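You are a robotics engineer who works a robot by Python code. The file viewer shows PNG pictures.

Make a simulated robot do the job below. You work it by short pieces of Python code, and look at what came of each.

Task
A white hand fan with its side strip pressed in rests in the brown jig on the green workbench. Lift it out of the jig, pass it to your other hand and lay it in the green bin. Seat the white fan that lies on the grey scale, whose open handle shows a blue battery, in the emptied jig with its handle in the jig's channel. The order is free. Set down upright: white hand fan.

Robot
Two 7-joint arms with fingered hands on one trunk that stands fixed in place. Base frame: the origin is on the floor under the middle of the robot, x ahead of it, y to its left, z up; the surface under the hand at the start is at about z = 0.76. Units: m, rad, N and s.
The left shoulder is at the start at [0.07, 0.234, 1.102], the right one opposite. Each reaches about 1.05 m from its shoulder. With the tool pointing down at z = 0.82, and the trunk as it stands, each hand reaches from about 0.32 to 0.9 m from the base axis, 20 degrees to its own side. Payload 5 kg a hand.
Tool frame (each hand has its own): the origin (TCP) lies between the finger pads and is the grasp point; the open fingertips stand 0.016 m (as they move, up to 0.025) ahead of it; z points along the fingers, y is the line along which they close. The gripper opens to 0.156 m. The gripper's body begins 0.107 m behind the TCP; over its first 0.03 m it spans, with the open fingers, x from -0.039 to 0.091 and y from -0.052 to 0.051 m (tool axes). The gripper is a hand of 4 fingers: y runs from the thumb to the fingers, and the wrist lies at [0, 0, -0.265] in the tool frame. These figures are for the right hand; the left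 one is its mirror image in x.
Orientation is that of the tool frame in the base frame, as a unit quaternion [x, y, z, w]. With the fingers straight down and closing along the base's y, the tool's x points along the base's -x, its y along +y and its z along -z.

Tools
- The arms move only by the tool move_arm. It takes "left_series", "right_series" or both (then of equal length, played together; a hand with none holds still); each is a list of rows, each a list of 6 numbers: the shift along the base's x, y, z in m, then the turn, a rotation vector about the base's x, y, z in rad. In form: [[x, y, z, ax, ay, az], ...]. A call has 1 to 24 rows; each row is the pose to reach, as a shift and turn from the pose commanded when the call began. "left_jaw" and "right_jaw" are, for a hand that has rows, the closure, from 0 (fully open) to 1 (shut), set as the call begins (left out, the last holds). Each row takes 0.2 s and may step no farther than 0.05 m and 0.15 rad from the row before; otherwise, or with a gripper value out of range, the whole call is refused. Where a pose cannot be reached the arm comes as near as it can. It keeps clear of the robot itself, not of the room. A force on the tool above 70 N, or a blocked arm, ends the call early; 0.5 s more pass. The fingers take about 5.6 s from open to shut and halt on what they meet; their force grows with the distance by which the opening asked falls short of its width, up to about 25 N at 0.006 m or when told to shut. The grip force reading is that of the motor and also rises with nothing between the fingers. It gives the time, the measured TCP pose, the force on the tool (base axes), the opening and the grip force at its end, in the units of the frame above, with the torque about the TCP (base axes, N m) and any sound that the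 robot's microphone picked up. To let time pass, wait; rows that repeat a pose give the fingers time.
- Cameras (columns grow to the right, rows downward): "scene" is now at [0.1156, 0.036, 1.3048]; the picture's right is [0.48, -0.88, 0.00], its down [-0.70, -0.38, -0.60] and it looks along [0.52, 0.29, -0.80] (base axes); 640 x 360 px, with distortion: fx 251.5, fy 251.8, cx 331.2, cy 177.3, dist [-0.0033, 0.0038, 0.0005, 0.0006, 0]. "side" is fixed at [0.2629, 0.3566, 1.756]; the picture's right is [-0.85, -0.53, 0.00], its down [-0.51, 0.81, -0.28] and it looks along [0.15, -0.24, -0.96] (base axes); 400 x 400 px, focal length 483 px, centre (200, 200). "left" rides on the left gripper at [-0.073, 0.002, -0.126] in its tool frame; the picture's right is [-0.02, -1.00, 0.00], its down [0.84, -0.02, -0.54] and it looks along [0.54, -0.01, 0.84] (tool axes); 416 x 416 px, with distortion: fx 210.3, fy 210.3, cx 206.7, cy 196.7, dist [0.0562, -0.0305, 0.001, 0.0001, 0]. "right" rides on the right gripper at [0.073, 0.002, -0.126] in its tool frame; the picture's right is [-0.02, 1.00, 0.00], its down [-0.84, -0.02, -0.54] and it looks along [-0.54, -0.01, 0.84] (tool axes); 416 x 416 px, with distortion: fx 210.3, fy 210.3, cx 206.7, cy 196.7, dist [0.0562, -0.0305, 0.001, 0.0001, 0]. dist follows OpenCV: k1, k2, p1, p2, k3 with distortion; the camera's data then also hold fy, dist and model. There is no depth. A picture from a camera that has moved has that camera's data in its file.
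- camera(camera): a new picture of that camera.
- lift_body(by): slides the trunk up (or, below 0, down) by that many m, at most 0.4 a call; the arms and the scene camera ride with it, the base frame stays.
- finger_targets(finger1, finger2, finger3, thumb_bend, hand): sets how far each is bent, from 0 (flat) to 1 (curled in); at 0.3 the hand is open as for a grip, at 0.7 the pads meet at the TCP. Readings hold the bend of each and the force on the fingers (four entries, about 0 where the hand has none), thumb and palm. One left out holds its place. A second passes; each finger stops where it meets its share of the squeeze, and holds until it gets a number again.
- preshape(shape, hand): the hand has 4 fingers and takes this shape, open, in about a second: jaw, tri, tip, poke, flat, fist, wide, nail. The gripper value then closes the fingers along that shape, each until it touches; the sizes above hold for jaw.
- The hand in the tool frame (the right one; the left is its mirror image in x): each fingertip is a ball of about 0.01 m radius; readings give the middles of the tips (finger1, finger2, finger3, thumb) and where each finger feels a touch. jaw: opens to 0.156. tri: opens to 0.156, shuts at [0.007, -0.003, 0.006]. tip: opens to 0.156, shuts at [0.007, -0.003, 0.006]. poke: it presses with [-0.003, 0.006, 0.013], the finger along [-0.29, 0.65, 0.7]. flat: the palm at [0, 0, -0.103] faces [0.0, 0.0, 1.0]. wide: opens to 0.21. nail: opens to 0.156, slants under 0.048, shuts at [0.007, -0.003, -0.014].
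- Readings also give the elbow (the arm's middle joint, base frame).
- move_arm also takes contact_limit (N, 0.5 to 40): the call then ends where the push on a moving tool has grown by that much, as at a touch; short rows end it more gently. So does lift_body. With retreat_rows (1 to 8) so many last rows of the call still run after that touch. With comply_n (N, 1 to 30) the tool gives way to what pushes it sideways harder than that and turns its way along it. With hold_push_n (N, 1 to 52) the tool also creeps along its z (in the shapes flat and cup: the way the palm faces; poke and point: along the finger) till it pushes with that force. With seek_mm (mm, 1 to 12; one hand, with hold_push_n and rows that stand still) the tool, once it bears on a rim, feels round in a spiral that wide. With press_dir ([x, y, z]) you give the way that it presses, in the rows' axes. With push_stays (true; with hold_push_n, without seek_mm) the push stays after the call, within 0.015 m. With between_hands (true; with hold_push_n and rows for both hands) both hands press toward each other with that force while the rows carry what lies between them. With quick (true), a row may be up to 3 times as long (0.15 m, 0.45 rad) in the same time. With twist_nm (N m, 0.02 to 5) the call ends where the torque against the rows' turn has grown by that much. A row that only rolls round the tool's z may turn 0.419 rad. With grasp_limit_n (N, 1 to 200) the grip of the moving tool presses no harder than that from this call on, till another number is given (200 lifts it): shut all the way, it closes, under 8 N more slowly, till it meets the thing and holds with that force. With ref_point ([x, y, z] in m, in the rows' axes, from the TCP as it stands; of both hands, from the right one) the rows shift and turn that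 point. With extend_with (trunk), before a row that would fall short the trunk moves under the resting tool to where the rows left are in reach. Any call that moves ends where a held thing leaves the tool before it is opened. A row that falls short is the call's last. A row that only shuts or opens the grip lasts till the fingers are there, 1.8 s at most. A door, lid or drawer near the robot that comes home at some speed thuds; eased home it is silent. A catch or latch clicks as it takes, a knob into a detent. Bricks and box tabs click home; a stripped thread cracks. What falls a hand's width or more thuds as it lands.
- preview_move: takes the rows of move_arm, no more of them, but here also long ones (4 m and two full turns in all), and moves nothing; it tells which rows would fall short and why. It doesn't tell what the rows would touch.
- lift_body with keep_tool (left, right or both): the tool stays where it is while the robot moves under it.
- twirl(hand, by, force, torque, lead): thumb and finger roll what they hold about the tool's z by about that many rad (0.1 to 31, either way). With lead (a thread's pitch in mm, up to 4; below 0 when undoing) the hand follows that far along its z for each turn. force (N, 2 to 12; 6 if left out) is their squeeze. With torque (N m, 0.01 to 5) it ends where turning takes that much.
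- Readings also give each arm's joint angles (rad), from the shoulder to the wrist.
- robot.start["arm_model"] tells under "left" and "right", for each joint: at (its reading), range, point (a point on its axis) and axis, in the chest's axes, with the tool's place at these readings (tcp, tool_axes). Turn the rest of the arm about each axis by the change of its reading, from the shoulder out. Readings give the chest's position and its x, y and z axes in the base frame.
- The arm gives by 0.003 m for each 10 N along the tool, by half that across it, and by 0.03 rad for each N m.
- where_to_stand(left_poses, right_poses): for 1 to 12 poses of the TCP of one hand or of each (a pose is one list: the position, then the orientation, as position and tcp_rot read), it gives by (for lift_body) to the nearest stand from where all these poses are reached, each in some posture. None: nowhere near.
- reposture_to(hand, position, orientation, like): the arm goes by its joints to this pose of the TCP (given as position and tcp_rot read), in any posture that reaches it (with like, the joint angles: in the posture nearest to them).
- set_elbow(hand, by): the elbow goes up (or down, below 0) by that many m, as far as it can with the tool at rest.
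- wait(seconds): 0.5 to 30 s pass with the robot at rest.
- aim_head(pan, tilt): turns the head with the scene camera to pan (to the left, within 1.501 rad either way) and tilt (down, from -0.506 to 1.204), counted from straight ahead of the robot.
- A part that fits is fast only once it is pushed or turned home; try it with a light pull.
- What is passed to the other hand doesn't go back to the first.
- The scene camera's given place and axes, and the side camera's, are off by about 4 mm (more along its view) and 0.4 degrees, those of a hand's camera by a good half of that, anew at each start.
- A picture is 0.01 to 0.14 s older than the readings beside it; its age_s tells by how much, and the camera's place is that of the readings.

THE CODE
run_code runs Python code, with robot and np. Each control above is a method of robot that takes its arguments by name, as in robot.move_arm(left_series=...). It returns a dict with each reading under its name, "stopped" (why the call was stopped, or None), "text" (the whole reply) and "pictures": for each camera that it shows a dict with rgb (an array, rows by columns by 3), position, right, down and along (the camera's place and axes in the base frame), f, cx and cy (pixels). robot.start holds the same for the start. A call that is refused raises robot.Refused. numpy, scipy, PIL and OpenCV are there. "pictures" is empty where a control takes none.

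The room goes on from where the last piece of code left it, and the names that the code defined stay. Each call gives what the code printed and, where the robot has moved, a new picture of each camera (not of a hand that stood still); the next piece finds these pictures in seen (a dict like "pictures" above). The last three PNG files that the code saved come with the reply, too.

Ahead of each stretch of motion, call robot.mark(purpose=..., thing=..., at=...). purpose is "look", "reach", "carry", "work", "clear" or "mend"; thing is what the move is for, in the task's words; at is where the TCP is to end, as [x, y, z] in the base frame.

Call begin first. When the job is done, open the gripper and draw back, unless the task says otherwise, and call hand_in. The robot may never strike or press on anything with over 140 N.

Request:
begin()

```text
The code runs in /workdir/runs/start0.
t: 0.0
left_position: [0.469, 0.5958, 1.0127]
left_tcp_rot: [0.0, 1.0, 0.0, -0.001]
left_wrist_force: [0.1, 1.1, 0.7]
left_ft_torque: [0.01, -0.02, 0.04]
left_width: 0.156
left_grasp_force: 0.1
left_shape: jaw
left_bend: [0.3, 0.3, 0.3, 0.3]
left_finger forces: [0.0, 0.0, 0.0, 0.1, 0.1, 0.0]
left_fingertips: [[-0.0223, 0.0881, 0.0057], [0.0219, 0.0879, 0.0066], [0.0214, -0.0879, 0.0061], [-0.0223, -0.0884, 0.0056]]
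left_joint angles: [0.436, 1.946, -0.363, 1.541, -1.232, 1.676, -1.731]
left_elbow: [0.0483, 0.5619, 1.2236]
right_position: [0.6138, 0.0589, 1.0019]
right_tcp_rot: [0.001, 1.0, 0.0, 0.0]
right_wrist_force: [-0.1, 0.6, 0.1]
right_ft_torque: [0.01, -0.02, 0.01]
right_width: 0.156
right_grasp_force: 0.1
right_shape: jaw
right_bend: [0.3, 0.3, 0.3, 0.3]
right_finger forces: [0.0, 0.0, 0.0, 0.0, 0.0, 0.0]
right_fingertips: [[0.0221, 0.0874, 0.006], [-0.0219, 0.0869, 0.006], [-0.0227, -0.0876, 0.0062], [0.0223, -0.0873, 0.0054]]
right_joint angles: [1.492, 0.232, -1.114, 1.58, 1.491, -2.011, -0.258]
right_elbow: [0.4196, -0.2868, 1.0868]
trunk travel left (down, up): [-0.488, 0.452]
chest position: [-0.0003, 0.0001, 1.1011]
chest axes: [[1.0, -0.0002, -0.0001], [0.0002, 1.0, -0.0003], [0.0001, 0.0003, 1.0]]
head pan, tilt: [0.499, 0.932]
at 0 s; pictures: scene, right, left, side
```

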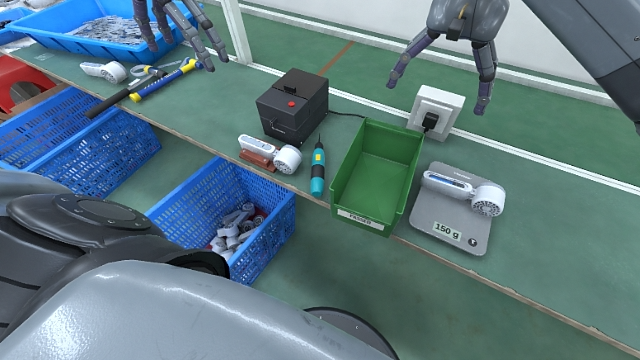

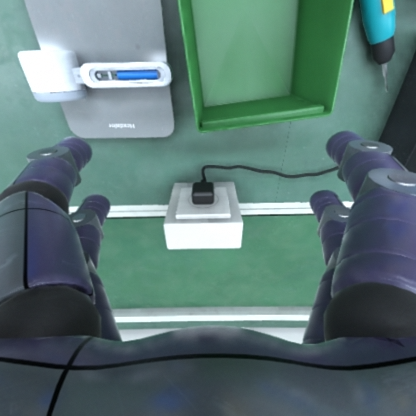

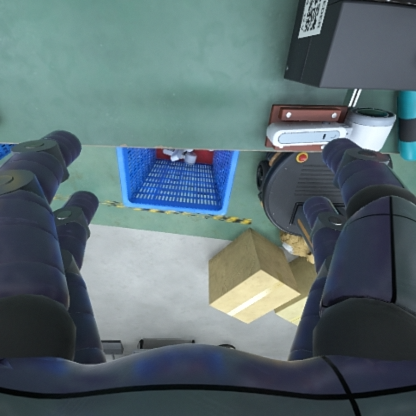

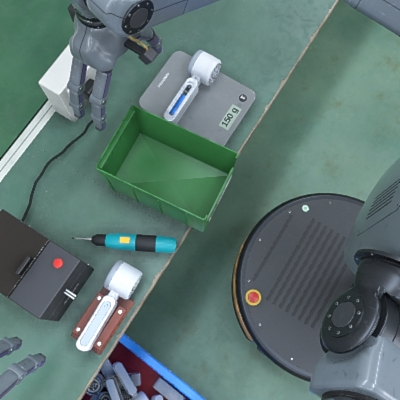

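```python
import cv2
from PIL import Image
S=robot.start
print(S.keys())
P=S['pictures']
for k,v in P.items():
    print(k,{a:(b if a!='rgb' else b.shape) for a,b in v.items()})
def crop(p,x0,y0,x1,y1,s,name):
    im=Image.fromarray(p['rgb']).crop((x0,y0,x1,y1)).resize((int((x1-x0)*s),int((y1-y0)*s)),Image.BICUBIC); im.save(name)
crop(P['scene'],220,110,340,200,8,'a.png')
crop(P['side'],55,245,175,365,8,'b.png')
crop(P['left'],250,80,416,180,6,'c.png')
print(S['arm_model'])
```

```text
dict_keys(['stopped', 'text', 't', 'left_position', 'left_tcp_rot', 'left_wrist_force', 'left_ft_torque', 'left_width', 'left_grasp_force', 'left_shape', 'left_bend', 'left_finger forces', 'left_fingertips', 'left_joint angles', 'left_elbow', 'right_position', 'right_tcp_rot', 'right_wrist_force', 'right_ft_torque', 'right_width', 'right_grasp_force', 'right_shape', 'right_bend', 'right_finger forces', 'right_fingertips', 'right_joint angles', 'right_elbow', 'trunk travel left (down, up)', 'chest position', 'chest axes', 'head pan, tilt', 'pictures', 'arm_model'])
scene {'position': array([0.1156, 0.036 , 1.3048]), 'right': array([ 4.784e-01, -8.781e-01,  2.000e-04]), 'down': array([-0.7048, -0.3841, -0.5965]), 'along': array([ 0.5238,  0.2852, -0.8026]), 'f': 251.5, 'cx': 331.2, 'cy': 177.3, 'fy': 251.8, 'dist': array([-0.0033,  0.0038,  0.0005,  0.0006,  0.    ]), 'model': 'radial', 'age_s': 0.029, 'rgb': (360, 640, 3)}
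right {'position': array([0.5421, 0.0616, 1.1267]), 'right': array([ 2.500e-02,  9.997e-01, -7.000e-04]), 'down': array([ 0.838 , -0.0205,  0.5453]), 'along': array([ 0.5451, -0.0142, -0.8383]), 'f': 210.3, 'cx': 206.7, 'cy': 196.7, 'fy': 210.3, 'dist': array([ 0.0562, -0.0305,  0.001 ,  0.0001,  0.    ]), 'model': 'radial', 'age_s': 0.015, 'rgb': (416, 416, 3)}
left {'position': array([0.5412, 0.5978, 1.1372]), 'right': array([ 2.360e-02, -9.997e-01,  4.000e-04]), 'down': array([-0.8387, -0.0196,  0.5443]), 'along': array([-0.5442, -0.0132, -0.839 ]), 'f': 210.3, 'cx': 206.7, 'cy': 196.7, 'fy': 210.3, 'dist': array([ 0.0562, -0.0305,  0.001 ,  0.0001,  0.    ]), 'model': 'radial', 'age_s': 0.045, 'rgb': (416, 416, 3)}
side {'position': array([0.2629, 0.3566, 1.756 ]), 'right': array([-0.8481, -0.5298,  0.    ]), 'down': array([-0.5089,  0.8146, -0.2782]), 'along': array([ 0.1474, -0.2359, -0.9605]), 'f': 482.6, 'cx': 200.0, 'cy': 200.0, 'age_s': 0.045, 'rgb': (400, 400, 3)}
{'left': {'at': [0.43563, 1.94657, -0.36303, 1.54043, -1.2329, 1.67604, -1.73102], 'range': [[-1.15192, 2.96706], [-0.40143, 2.56563], [-2.56563, 2.56563], [0.03491, 2.51327], [-2.86234, 2.86234], [-2.00713, 2.00713], [-3.00197, 3.00197]], 'point': [[0.0698, 0.1567, 0.0001], [0.0698, 0.2333, 0.0001], [0.0535, 0.3314, 0.0352], [0.0478, 0.5644, 0.1202], [0.1745, 0.6163, 0.1453], [0.4675, 0.5948, 0.1755], [0.4675, 0.5948, 0.1205]], 'axis': [[0.0, -1.0, -0.0003], [0.9065, -0.0001, 0.4221], [0.1549, -0.9302, -0.3329], [0.0451, 0.3433, -0.9382], [-0.9818, -0.1585, -0.1052], [-0.1594, 0.9872, 0.0002], [-0.0001, -0.0002, 1.0]], 'slides': [False, False, False, False, False, False, False], 'tcp': [0.4675, 0.5949, -0.0891], 'tool_axes': [[-1.0, 0.0002, -0.0001], [0.0002, 1.0, 0.0002], [0.0001, 0.0002, -1.0]]},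 'right': {'at': [1.49261, 0.23178, -1.113, 1.58022, 1.49103, -2.0101, -0.25761], 'range': [[-1.15192, 2.96706], [-0.40143, 2.56563], [-2.56563, 2.56563], [0.03491, 2.51327], [-2.86234, 2.86234], [-2.00713, 2.00713], [-3.00197, 3.00197]], 'point': [[0.0698, -0.1573, 0.0001], [0.0698, -0.2339, 0.0], [0.1721, -0.2581, -0.008], [0.4187, -0.2859, -0.0127], [0.4818, -0.1749, 0.0425], [0.6137, 0.0593, 0.1647], [0.6138, 0.0593, 0.1097]], 'axis': [[0.0, -1.0, -0.0003], [-0.078, 0.0003, -0.997], [0.9703, -0.2297, -0.076], [-0.0313, -0.4304, 0.9021], [0.2308, 0.875, 0.4255], [0.9669, -0.2551, 0.0002], [0.0003, 0.0002, -1.0]], 'slides': [False, False, False, False, False, False, False], 'tcp': [0.6138, 0.0594, -0.0999], 'tool_axes': [[-1.0, 0.0004, -0.0003], [0.0004, 1.0, 0.0002], [0.0003, 0.0002, -1.0]]}}
at 0 s; pictures: a.png, b.png, c.png
```

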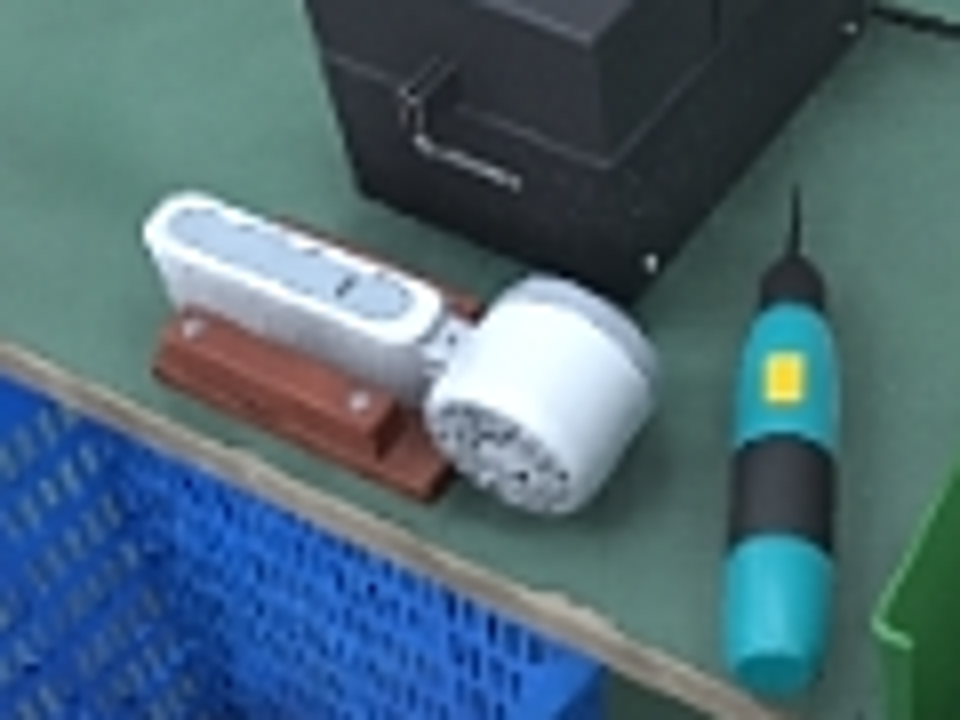

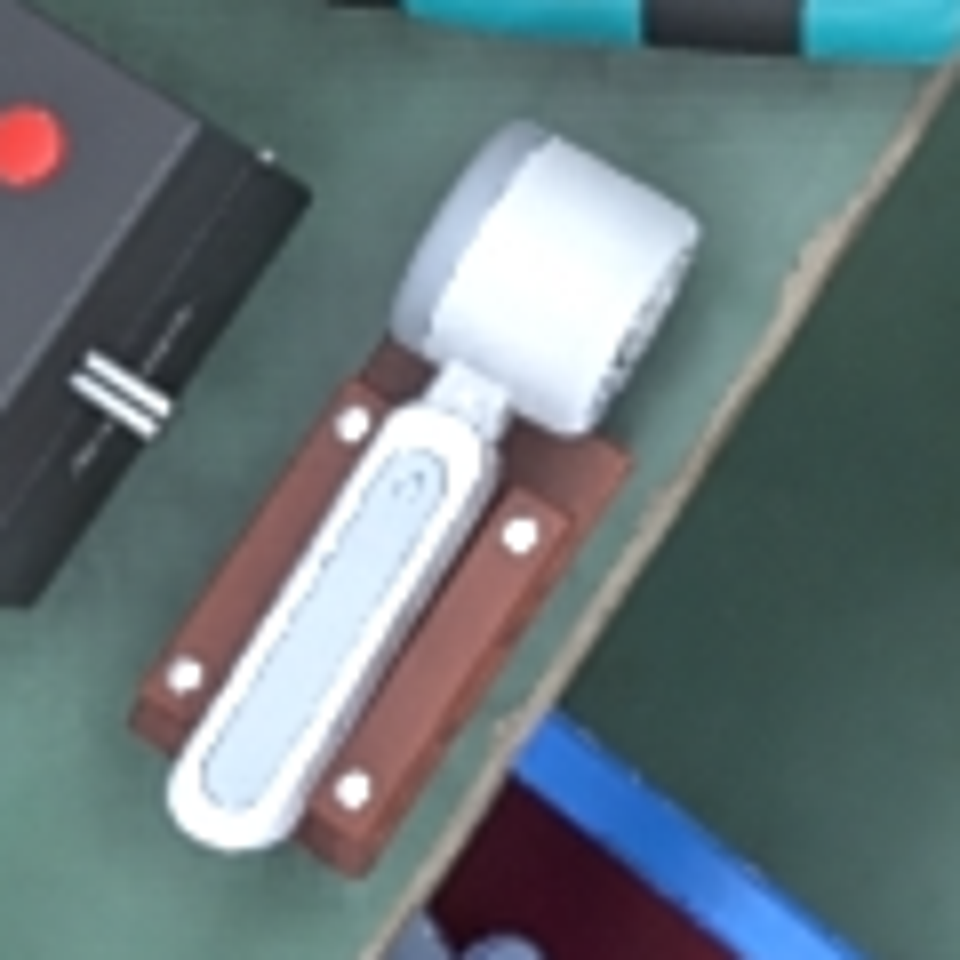

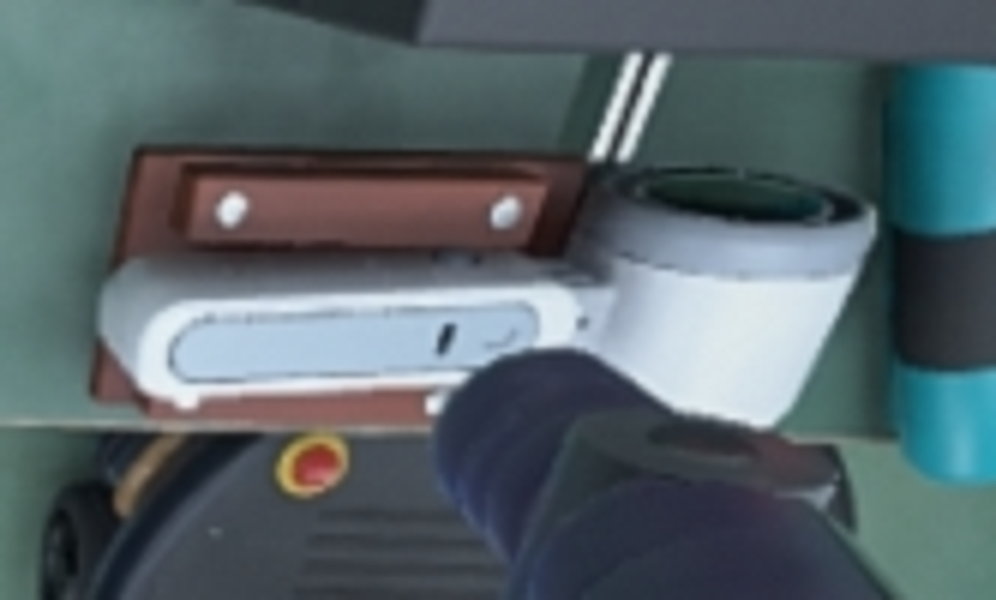

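```python
crop(P['scene'],400,150,520,270,8,'a.png')
crop(P['side'],130,35,260,165,8,'b.png')
crop(P['right'],0,20,200,150,6,'c.png')
```

```text
at 0 s; pictures: a.png, b.png, c.png
```

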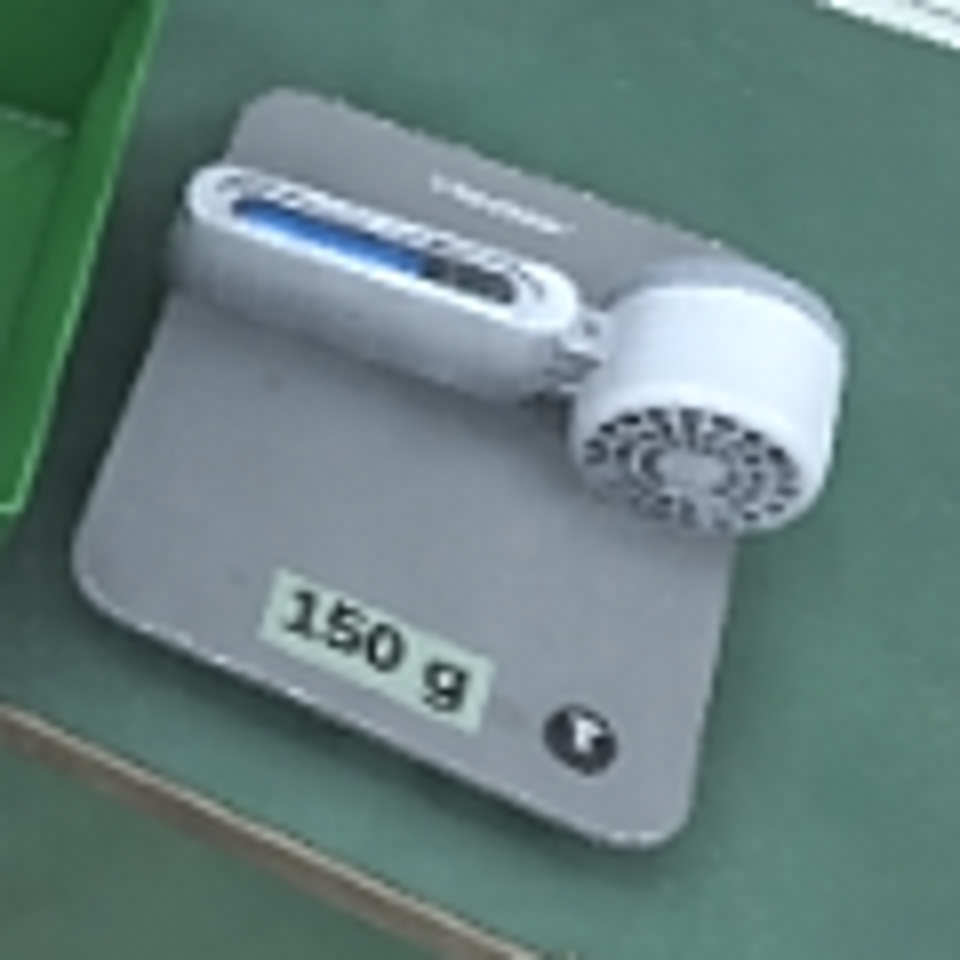

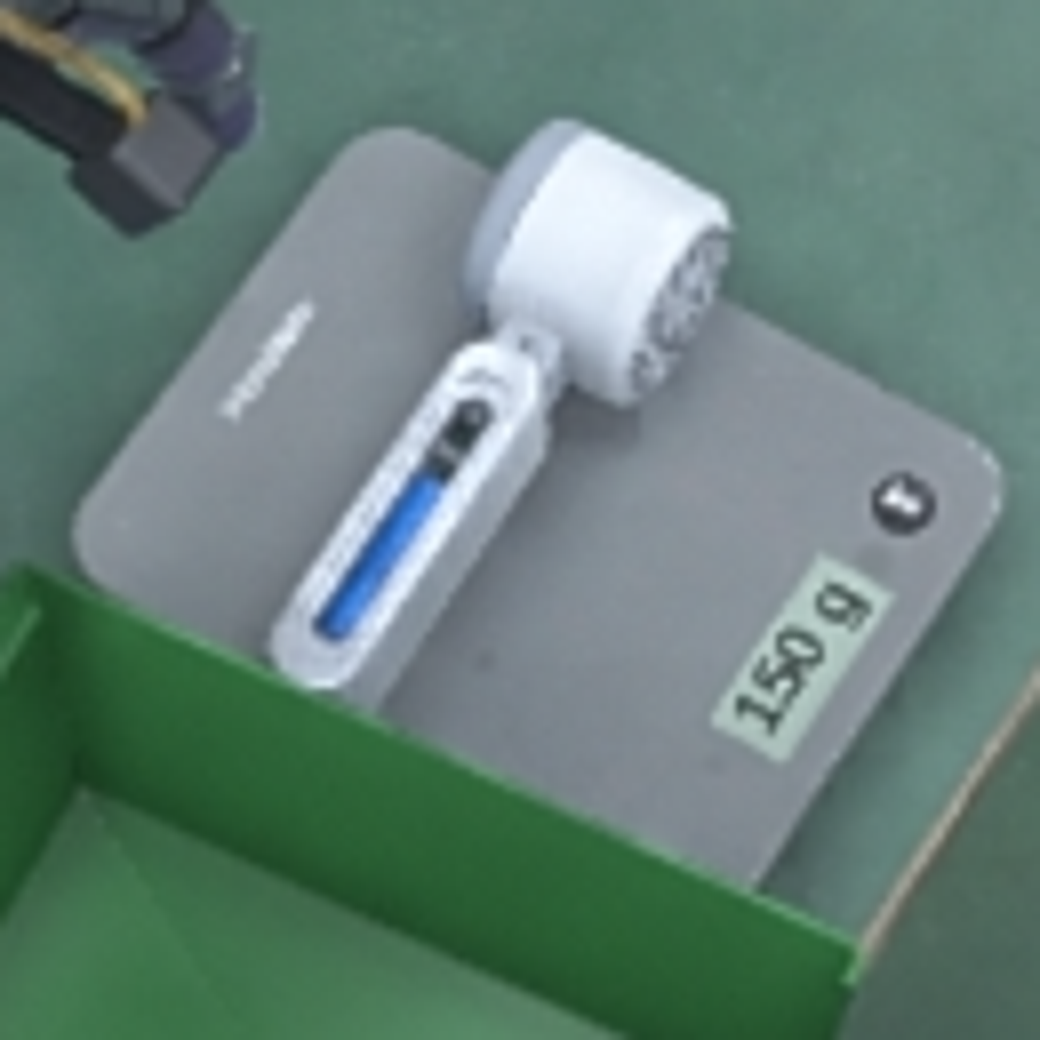

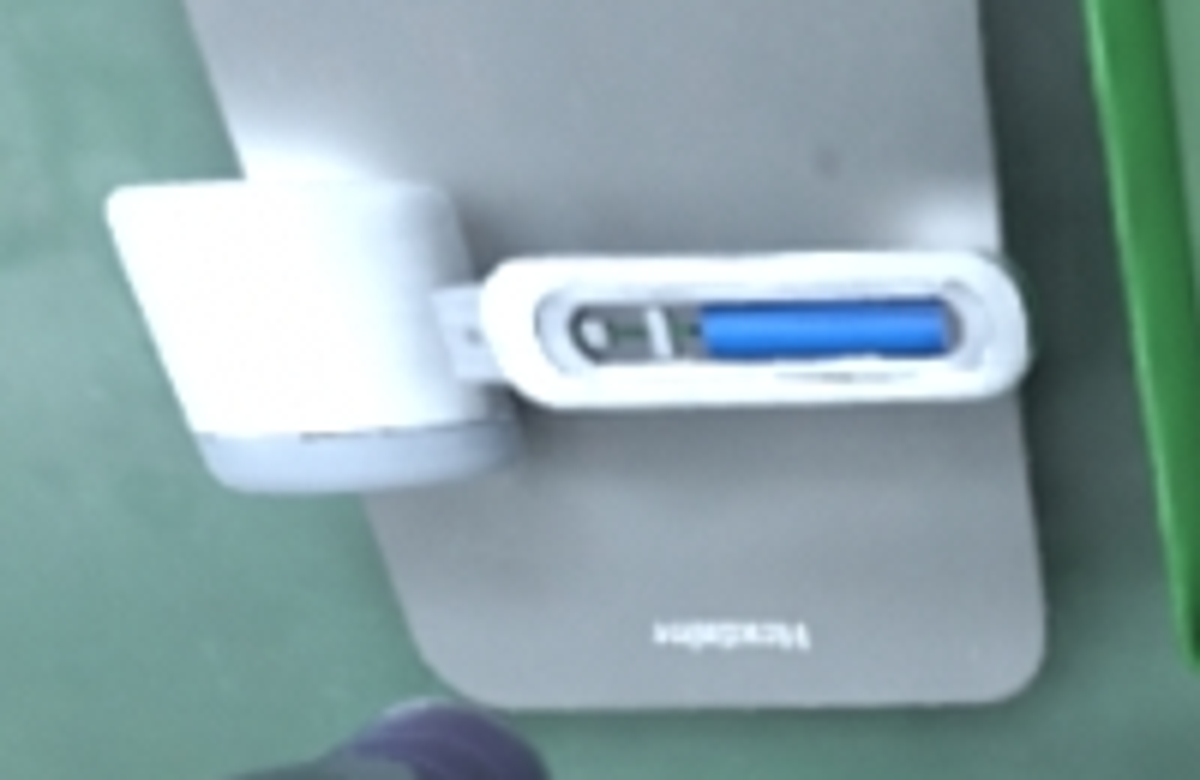

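```python
from scipy.spatial.transform import Rotation as R
np.set_printoptions(precision=4,suppress=True,linewidth=160)
def Kd(p):
    K=np.array([[p['f'],0,p['cx']],[0,p.get('fy',p['f']),p['cy']],[0,0,1.]])
    return K,np.array(p.get('dist',np.zeros(5)),float)
def ray(p,u,v):
    K,d=Kd(p)
    x,y=cv2.undistortPoints(np.array([[[u,v]]],float),K,d)[0,0]
    r=x*p['right']+y*p['down']+p['along']
    return np.array(p['position']),r/np.linalg.norm(r)
def onz(p,u,v,z):
    o,r=ray(p,u,v); return o+r*(z-o[2])/r[2]
def proj(p,X):
    X=np.atleast_2d(X)-p['position']
    C=np.stack([X@p['right'],X@p['down'],X@p['along']],1)
    K,d=Kd(p)
    return cv2.projectPoints(C,np.zeros(3),np.zeros(3),K,d)[0][:,0]
def tri(*obs):
    A=np.zeros((3,3));b=np.zeros(3);rs=[]
    for p,u,v in obs:
        o,r=ray(p,u,v);M=np.eye(3)-np.outer(r,r);A+=M;b+=M@o;rs.append((o,M))
    X=np.linalg.solve(A,b)
    return X,np.array([np.linalg.norm(M@(X-o)) for o,M in rs])
def cc(p,x0,y0,s):
    return lambda u,v:(p,x0+u/s-0.5,y0+v/s-0.5)
a=cc(P['scene'],220,110,8);b=cc(P['side'],55,245,8);c=cc(P['left'],250,80,6)
print('screw near +y',tri(a(192,328),b(352,790),c(185,400)))
print('screw near -y',tri(a(360,402),b(520,535),c(437,402)))
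print('screw far +y',tri(b(184,675),c(231,209)))
print('screw far -y',tri(b(352,423),c(506,211)))
print('strip end +y',tri(a(168,217),b(220,803),c(172,352)))
print('strip end -y',tri(a(412,305),b(430,452),c(540,322)))
print('jig base corner near -y',tri(a(430,490),b(632,455)))
print('jig base corner near +y',tri(a(153,365),b(358,878),c(92,397)))
print('jig base corner far +y',tri(b(128,720),c(137,152)))
a2=cc(P['scene'],400,150,8);b2=cc(P['side'],130,35,8);c2=cc(P['right'],0,20,6)
print('batt +y',tri(a2(240,210),b2(330,632),c2(948,325)))
print('batt -y',tri(a2(422,268),b2(432,482),c2(704,330)))
print('neck dot',tri(a2(590,328),b2(527,343),c2(473,335)))
print('T',tri(a2(582,738),b2(903,504)))
print('logo',tri(a2(500,205),b2(268,360),c2(732,634)))
print('handle end top',tri(a2(190,185),b2(290,680),c2(1027,330)))
print('handle neck end top',tri(a2(578,305),b2(508,348),c2(490,335)))
```

```text
screw near +y (array([0.4201, 0.4701, 0.7922]), array([0.0068, 0.0066, 0.0015]))
screw near -y (array([0.4207, 0.3996, 0.7911]), array([0.0059, 0.0061, 0.0014]))
screw far +y (array([0.473 , 0.467 , 0.7877]), array([0.0027, 0.0027]))
screw far -y (array([0.4733, 0.3961, 0.787 ]), array([0.0026, 0.0026]))
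strip end +y (array([0.4406, 0.4863, 0.8195]), array([0.0081, 0.0068, 0.0027]))
strip end -y (array([0.4484, 0.394 , 0.8138]), array([0.0053, 0.0049, 0.0022]))
jig base corner near -y (array([0.4097, 0.3672, 0.7773]), array([0.0051, 0.0051]))
jig base corner near +y (array([0.412 , 0.4892, 0.7696]), array([0.0066, 0.0063, 0.0023]))
jig base corner far +y (array([0.483 , 0.4865, 0.7638]), array([0.0037, 0.0037]))
batt +y (array([ 0.5586, -0.0013,  0.8146]), array([0.0043, 0.005 , 0.0012]))
batt -y (array([ 0.5589, -0.0527,  0.8179]), array([0.0025, 0.0042, 0.0018]))
neck dot (array([ 0.559 , -0.1003,  0.8196]), array([0.0027, 0.0046, 0.002 ]))
T (array([ 0.4592, -0.1374,  0.7716]), array([0.0032, 0.0032]))
logo (array([ 0.6301, -0.0767,  0.7809]), array([0.0028, 0.0046, 0.0022]))
handle end top (array([0.56  , 0.0155, 0.8149]), array([0.0037, 0.0045, 0.0015]))
handle neck end top (array([ 0.5594, -0.0934,  0.8266]), array([0.0024, 0.005 , 0.0027]))
at 0 s; pictures: none, as the robot has not moved
```

```python
crop(P['scene'],240,50,500,260,5,'a.png')
crop(P['side'],0,40,260,360,4,'b.png')
crop(P['right'],130,0,416,260,4,'c.png')
```

```text
at 0 s; pictures: a.png, b.png, c.png
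```

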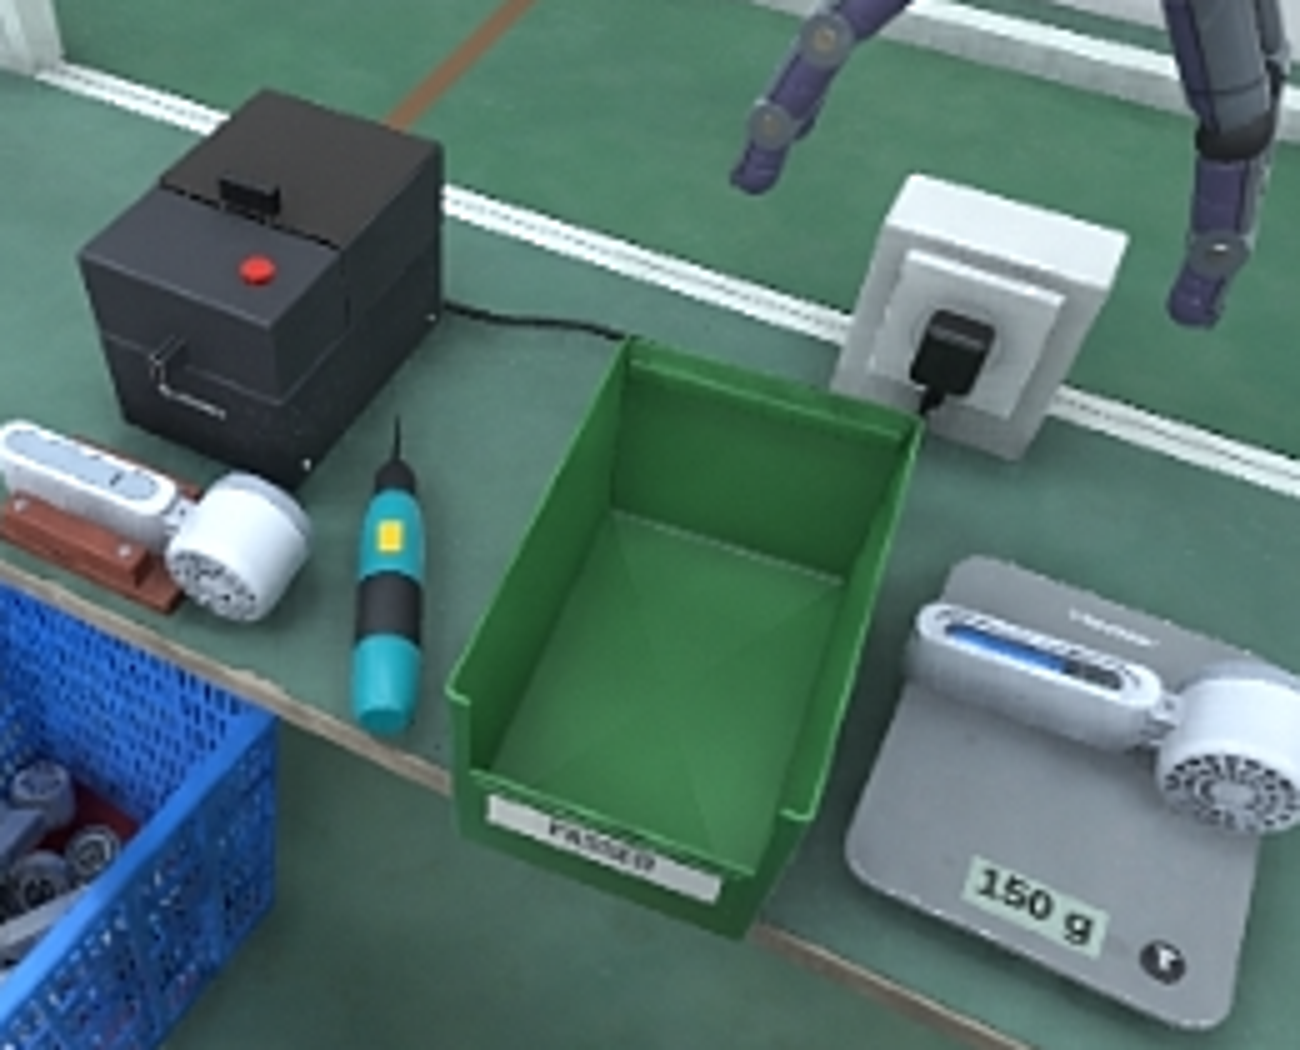

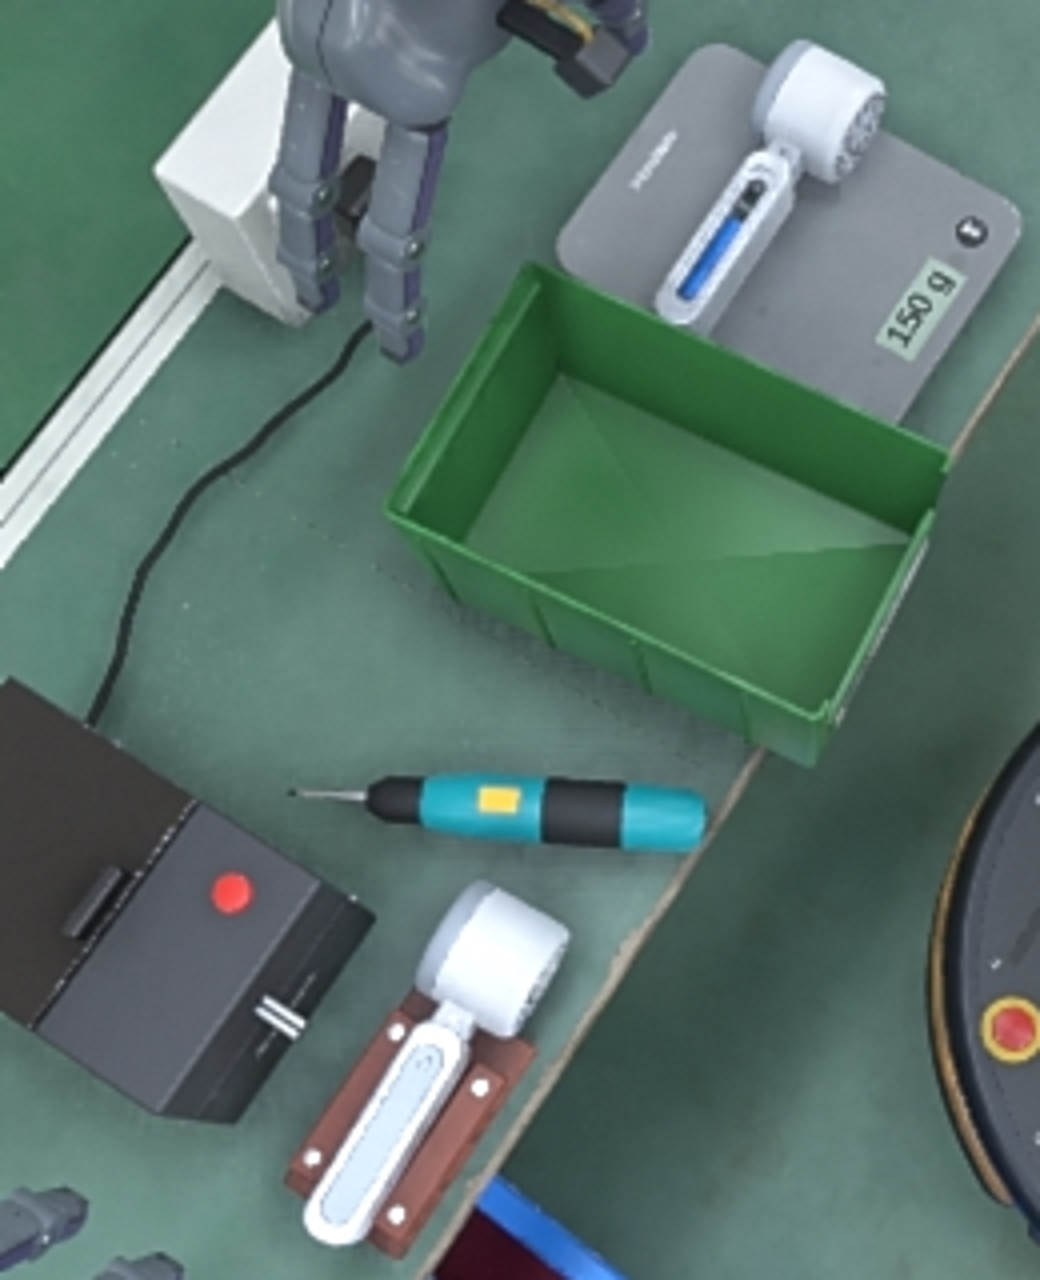

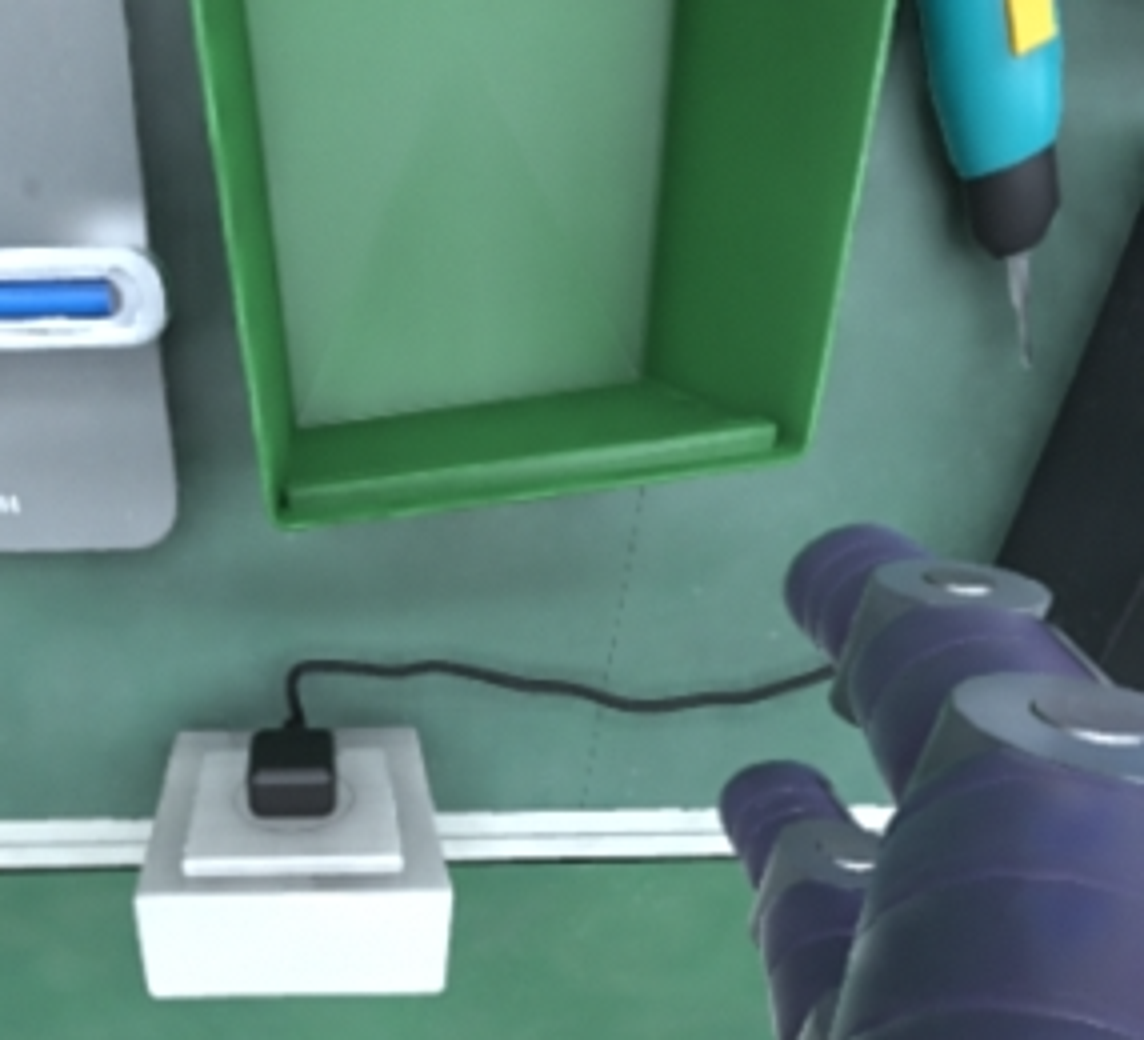

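```python
from scipy.optimize import least_squares
def cn(n,x0,y0,s): return lambda u,v:(n,x0+u/s-0.5,y0+v/s-0.5)
a=cn('scene',220,110,8);b=cn('side',55,245,8);c=cn('left',250,80,6)
a2=cn('scene',400,150,8);b2=cn('side',130,35,8);c2=cn('right',0,20,6)
a3=cn('scene',240,50,5);b3=cn('side',0,40,4);c3=cn('right',130,0,4)
OBS={
'scr_n+':[a(192,328),b(352,790),c(185,398)],
'scr_n-':[a(360,402),b(520,535),c(440,401)],
'scr_f+':[b(184,675),c(231,209)],
'scr_f-':[b(352,423),c(506,211)],
'strip+':[a(170,215),b(218,803),c(172,352)],
'strip-':[a(410,308),b(428,452),c(540,325)],
'batt+':[a2(240,210),b2(330,632),c2(948,325)],
'batt-':[a2(422,268),b2(432,482),c2(704,330)],
'neckdot2':[a2(590,328),b2(527,343),c2(473,335)],
'T':[a2(582,738),b2(903,504)],
'logo':[a2(500,205),b2(268,360),c2(732,634)],
'bin_f+':[a3(627,337),b3(386,513),c3(806,457)],
'bin_f-':[a3(922,420),b3(528,262),c3(277,527)],
'bin_n+':[a3(447,690),b3(820,722)],
'bin_n-':[a3(808,820),b3(950,455)],
'binfl_f-':[a3(843,582),b3(563,373),c3(300,427)],
'binfl_f+':[a3(613,512),c3(642,376)],
'red':[a3(257,269),b3(231,892)],
'box_n-':[a3(270,328),b3(319,880)],
'box_n+':[a3(79,254),b3(160,1112),c(418,42)],
'box_f-':[a3(442,146),b3(10,678)],
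'yellow':[a3(390,536),b3(499,800)],
'drvtip':[a3(398,416),b3(289,793),c3(1028,368)],
'sock_n+':[a3(884,220),b3(234,217),c3(452,890)],
'sock_f+':[a3(912,173),b3(154,172),c3(444,992)],
'sock_n-':[a3(1110,283),c3(135,893)],
'sock_f-':[a3(1129,234),c3(149,996)],
'boxscrew':[a3(307,464),b3(354,899)],
}
def adj(p,d):
    q=dict(p);Rm=R.from_rotvec(d[3:]).as_matrix()
    q['position']=p['position']+d[:3]
    for k in('right','down','along'):q[k]=Rm@p[k]
    return q
names=['scene','side','left','right']
def BA(OBS,off=0):
    keys=list(OBS)
    X0=np.array([tri(*[(P[n],u,v) for n,u,v in OBS[k]])[0] for k in keys])
    def res(x):
        C={n:adj(P[n],x[6*i:6*i+6]) for i,n in enumerate(names)}
        X=x[24:].reshape(-1,3);r=[]
        for k,Xk in zip(keys,X):
            for n,u,v in OBS[k]: r+=list((proj(C[n],Xk)[0]-[u+off,v+off])/0.4)
        for i,n in enumerate(names):
            s=1 if i<2 else .55
            r+=list(x[6*i:6*i+3]/(0.003*s))+list(x[6*i+3:6*i+6]/(0.005*s))
        return np.array(r)
    so=least_squares(res,np.r_[np.zeros(24),X0.ravel()],loss='soft_l1',x_scale=0.003)
    return so,keys
for off in(0.5,0):
    so,keys=BA(OBS,off);print(off,so.cost);print(so.x[:24].reshape(4,6))
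PT=dict(zip(keys,so.x[24:].reshape(-1,3)))
for k in keys:print(k,PT[k])
C={n:adj(P[n],so.x[6*i:6*i+6]) for i,n in enumerate(names)}
```

```text
0.5 20.590649753207448
[[ 0.004   0.0015 -0.0052 -0.0038  0.0001 -0.004 ]
 [-0.0012  0.0008  0.001   0.0026  0.0026 -0.0001]
 [-0.0003  0.0002 -0.0002  0.0009  0.0002 -0.0011]
 [-0.0001 -0.001   0.0008  0.      0.0001  0.0024]]
0 20.47310425046468
[[ 0.0033  0.0009 -0.0063 -0.0052  0.0003 -0.0053]
 [-0.0014  0.0012  0.001   0.0028  0.0039 -0.0009]
 [-0.0005  0.0001 -0.0002  0.0007  0.0004 -0.0011]
 [ 0.0002 -0.0007  0.0008  0.0004 -0.0003  0.0026]]
scr_n+ [0.4196 0.4695 0.7863]
scr_n- [0.4198 0.3984 0.7866]
scr_f+ [0.4702 0.4691 0.787 ]
scr_f- [0.4705 0.3982 0.7869]
strip+ [0.4407 0.4855 0.8136]
strip- [0.4472 0.3925 0.8088]
batt+ [ 0.5582 -0.0032  0.8085]
batt- [ 0.5582 -0.0546  0.8123]
neckdot2 [ 0.5583 -0.1024  0.8147]
T [ 0.4541 -0.1353  0.7743]
logo [ 0.6303 -0.0791  0.7747]
bin_f+ [0.5972 0.196  0.8806]
bin_f- [0.6127 0.0498 0.8793]
bin_n+ [0.3648 0.1734 0.8833]
bin_n- [0.3812 0.0266 0.8792]
binfl_f- [0.6063 0.0552 0.7607]
binfl_f+ [0.5917 0.1887 0.7618]
red [0.5472 0.383  0.8884]
box_n- [0.5191 0.3576 0.8804]
box_n+ [0.5176 0.4781 0.8825]
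box_f- [0.6967 0.3567 0.8836]
yellow [0.4914 0.2759 0.7932]
drvtip [0.592  0.3289 0.7708]
sock_n+ [0.7489 0.1099 0.8843]
sock_f+ [0.7993 0.1099 0.885 ]
sock_n- [ 0.7375 -0.0062  0.8942]
sock_f- [ 0.7969 -0.0092  0.8871]
boxscrew [0.5302 0.3556 0.7733]
at 0 s; pictures: none, as the robot has not moved
```

```python
def onplane(p,u,v,ax,val):
    o,r=ray(p,u,v); return o+r*(val-o[ax])/r[ax]
T=np.array(S['right_position'])
for nm,uv,dx in [('j2+',(823,38),-.034),('j3+',(770,125),-.033),('tip+',(752,172),-.022),('j3-',(1218,250),-.033),('tip-',(1195,302),-.022)]:
    n,u,v=a3(*uv);print(nm,onplane(C[n],u,v,0,T[0]+dx)-T)
for nm,uv,dx in [('j3+',(960,582),-.033),('j2+',(1095,718),-.034),('tip',(850,585),-.022)]:
    n,u,v=c3(*uv);print(nm,onplane(C[n],u,v,0,T[0]+dx)-T)
def T3(*o): return tri(*[(C[n],u,v) for n,u,v in o])
print(T3(a3(770,125),c3(960,582),b3(412,322))[0]-T)
print(T3(a3(823,38),c3(1095,718),b3(408,250))[0]-T)
print('feeder rail tip',T3(a(412,100),b(162,422),c(612,158)))
print('bin front lip',T3(a3(470,770),b3(836,705)),T3(a3(755,875),b3(932,510)))
crop(P['scene'],370,0,530,130,7,'a.png')
crop(P['side'],50,0,190,140,7,'b.png')
crop(P['scene'],120,0,250,90,8,'c.png')
```

```text
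j2+ [-0.034   0.073   0.0576]
j3+ [-0.033   0.0855  0.0188]
tip+ [-0.022   0.0912 -0.0101]
j3- [-0.033  -0.0826  0.0196]
tip- [-0.022  -0.0863 -0.0095]
j3+ [-0.033   0.0819  0.0221]
j2+ [-0.034   0.07    0.0589]
tip [-0.022   0.0877 -0.0075]
[-0.0303  0.0869  0.0162]
[-0.0299  0.0742  0.0553]
feeder rail tip (array([0.4942, 0.4176, 0.8516]), array([0.0009, 0.0011, 0.0004]))
bin front lip (array([0.3639, 0.1565, 0.8399]), array([0.0041, 0.0041])) (array([0.3813, 0.0362, 0.8229]), array([0.0001, 0.0001]))
at 0 s; pictures: a.png, b.png, c.png
```

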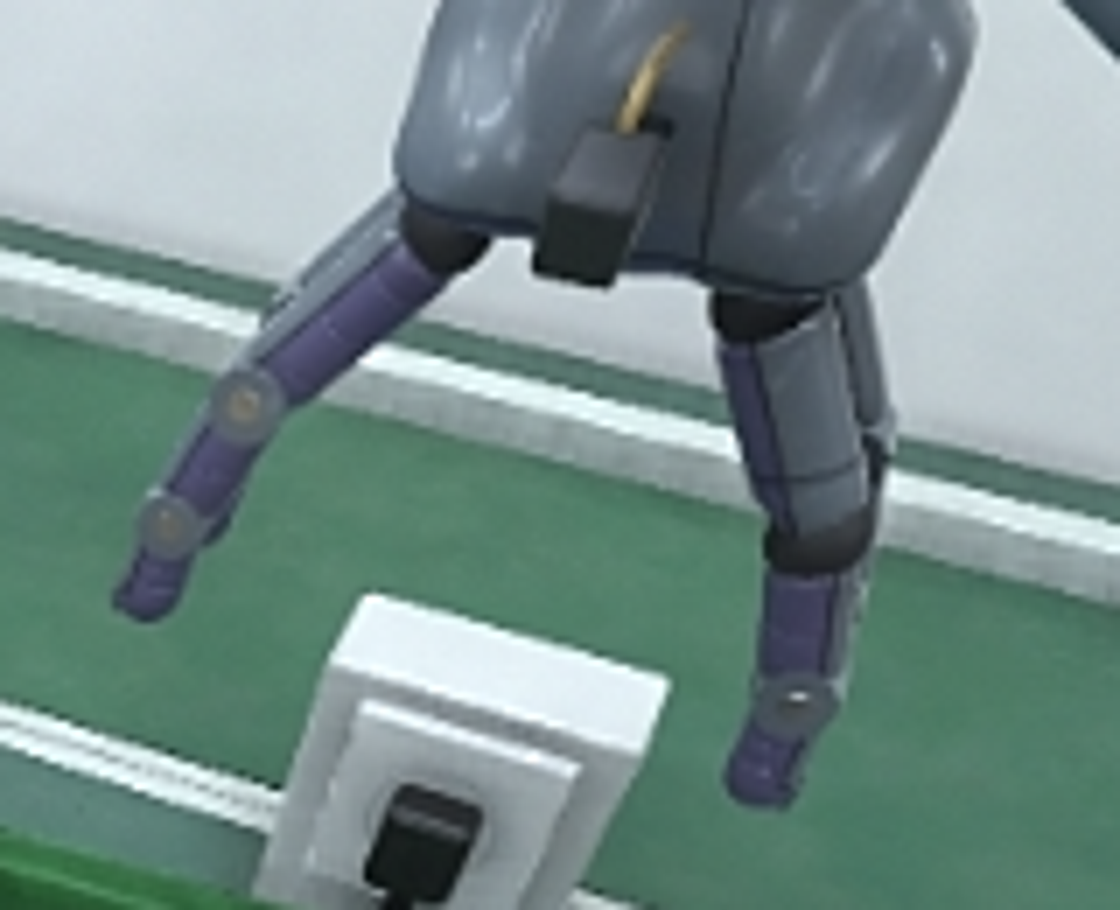

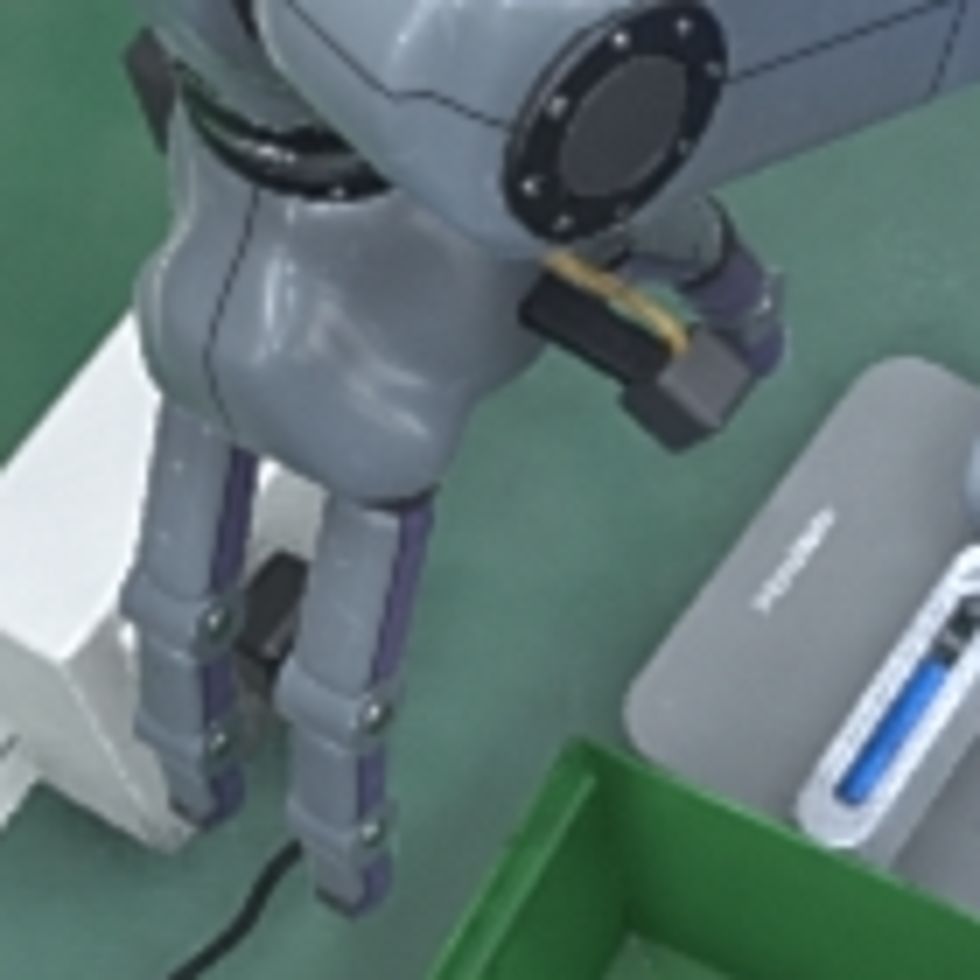

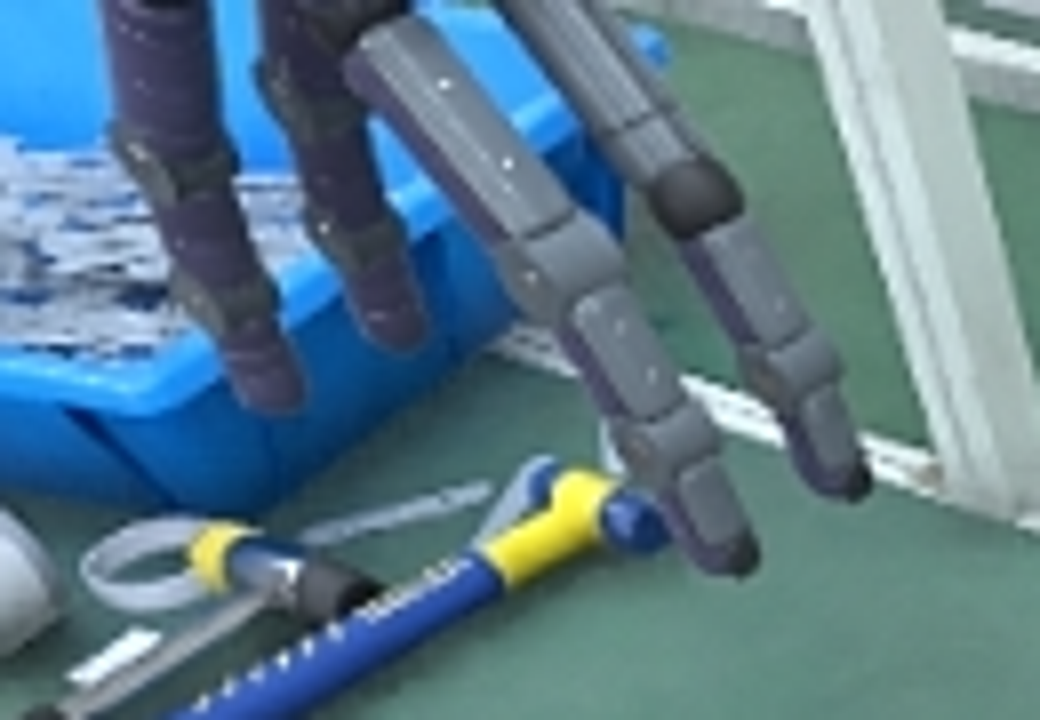

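```python
from PIL import ImageDraw
G=dict(r=0.03,x0=-0.027,x1=0.027,y0=0.04,y1=0.153,hw=0.0135,hh=0.02)
def fan_lines(G):
    t=np.linspace(0,2*np.pi,60);L=[]
    for x in(G['x0'],G['x1']):L.append(np.c_[np.full(60,x),G['r']*np.cos(t),G['r']*np.sin(t)])
    h=np.linspace(0,np.pi,15);w=G['hw']
    st=np.r_[np.c_[w*np.cos(h),G['y1']-w+w*np.sin(h)],np.c_[-w*np.cos(h),G['y0']+w-w*np.sin(h)]];st=np.r_[st,st[:1]]
    for z in(G['hh'],-G['hh']):L.append(np.c_[st,np.full(len(st),z)])
    return L
def overlay(p,lines,s=8,pad=12,box=None):
    U=[proj(p,l) for l in lines];A=np.concatenate(U)
    if box is None: box=(int(A[:,0].min()-pad),int(A[:,1].min()-pad),int(A[:,0].max()+pad),int(A[:,1].max()+pad))
    x0,y0,x1,y1=box
    im=Image.fromarray(p['rgb']).crop(box).resize((int((x1-x0)*s),int((y1-y0)*s)),Image.BICUBIC);d=ImageDraw.Draw(im)
    for u in U:d.line([((a+.5-x0)*s,(b+.5-y0)*s) for a,b in u],fill=(255,0,0),width=1)
    return im
def fanL(pos,rot): return [rot.apply(l)+pos for l in fan_lines(G)]
F1=np.array([0.445,0.343,0.79]);R1=R.from_euler('z',0.2,degrees=True)
for n,f in zip(('scene','side','left'),'abc'): overlay(C[n],fanL(F1,R1),s=8 if n!='scene' else 11).save(f+'.png')
```

```text
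at 0 s; pictures: a.png, b.png, c.png
```

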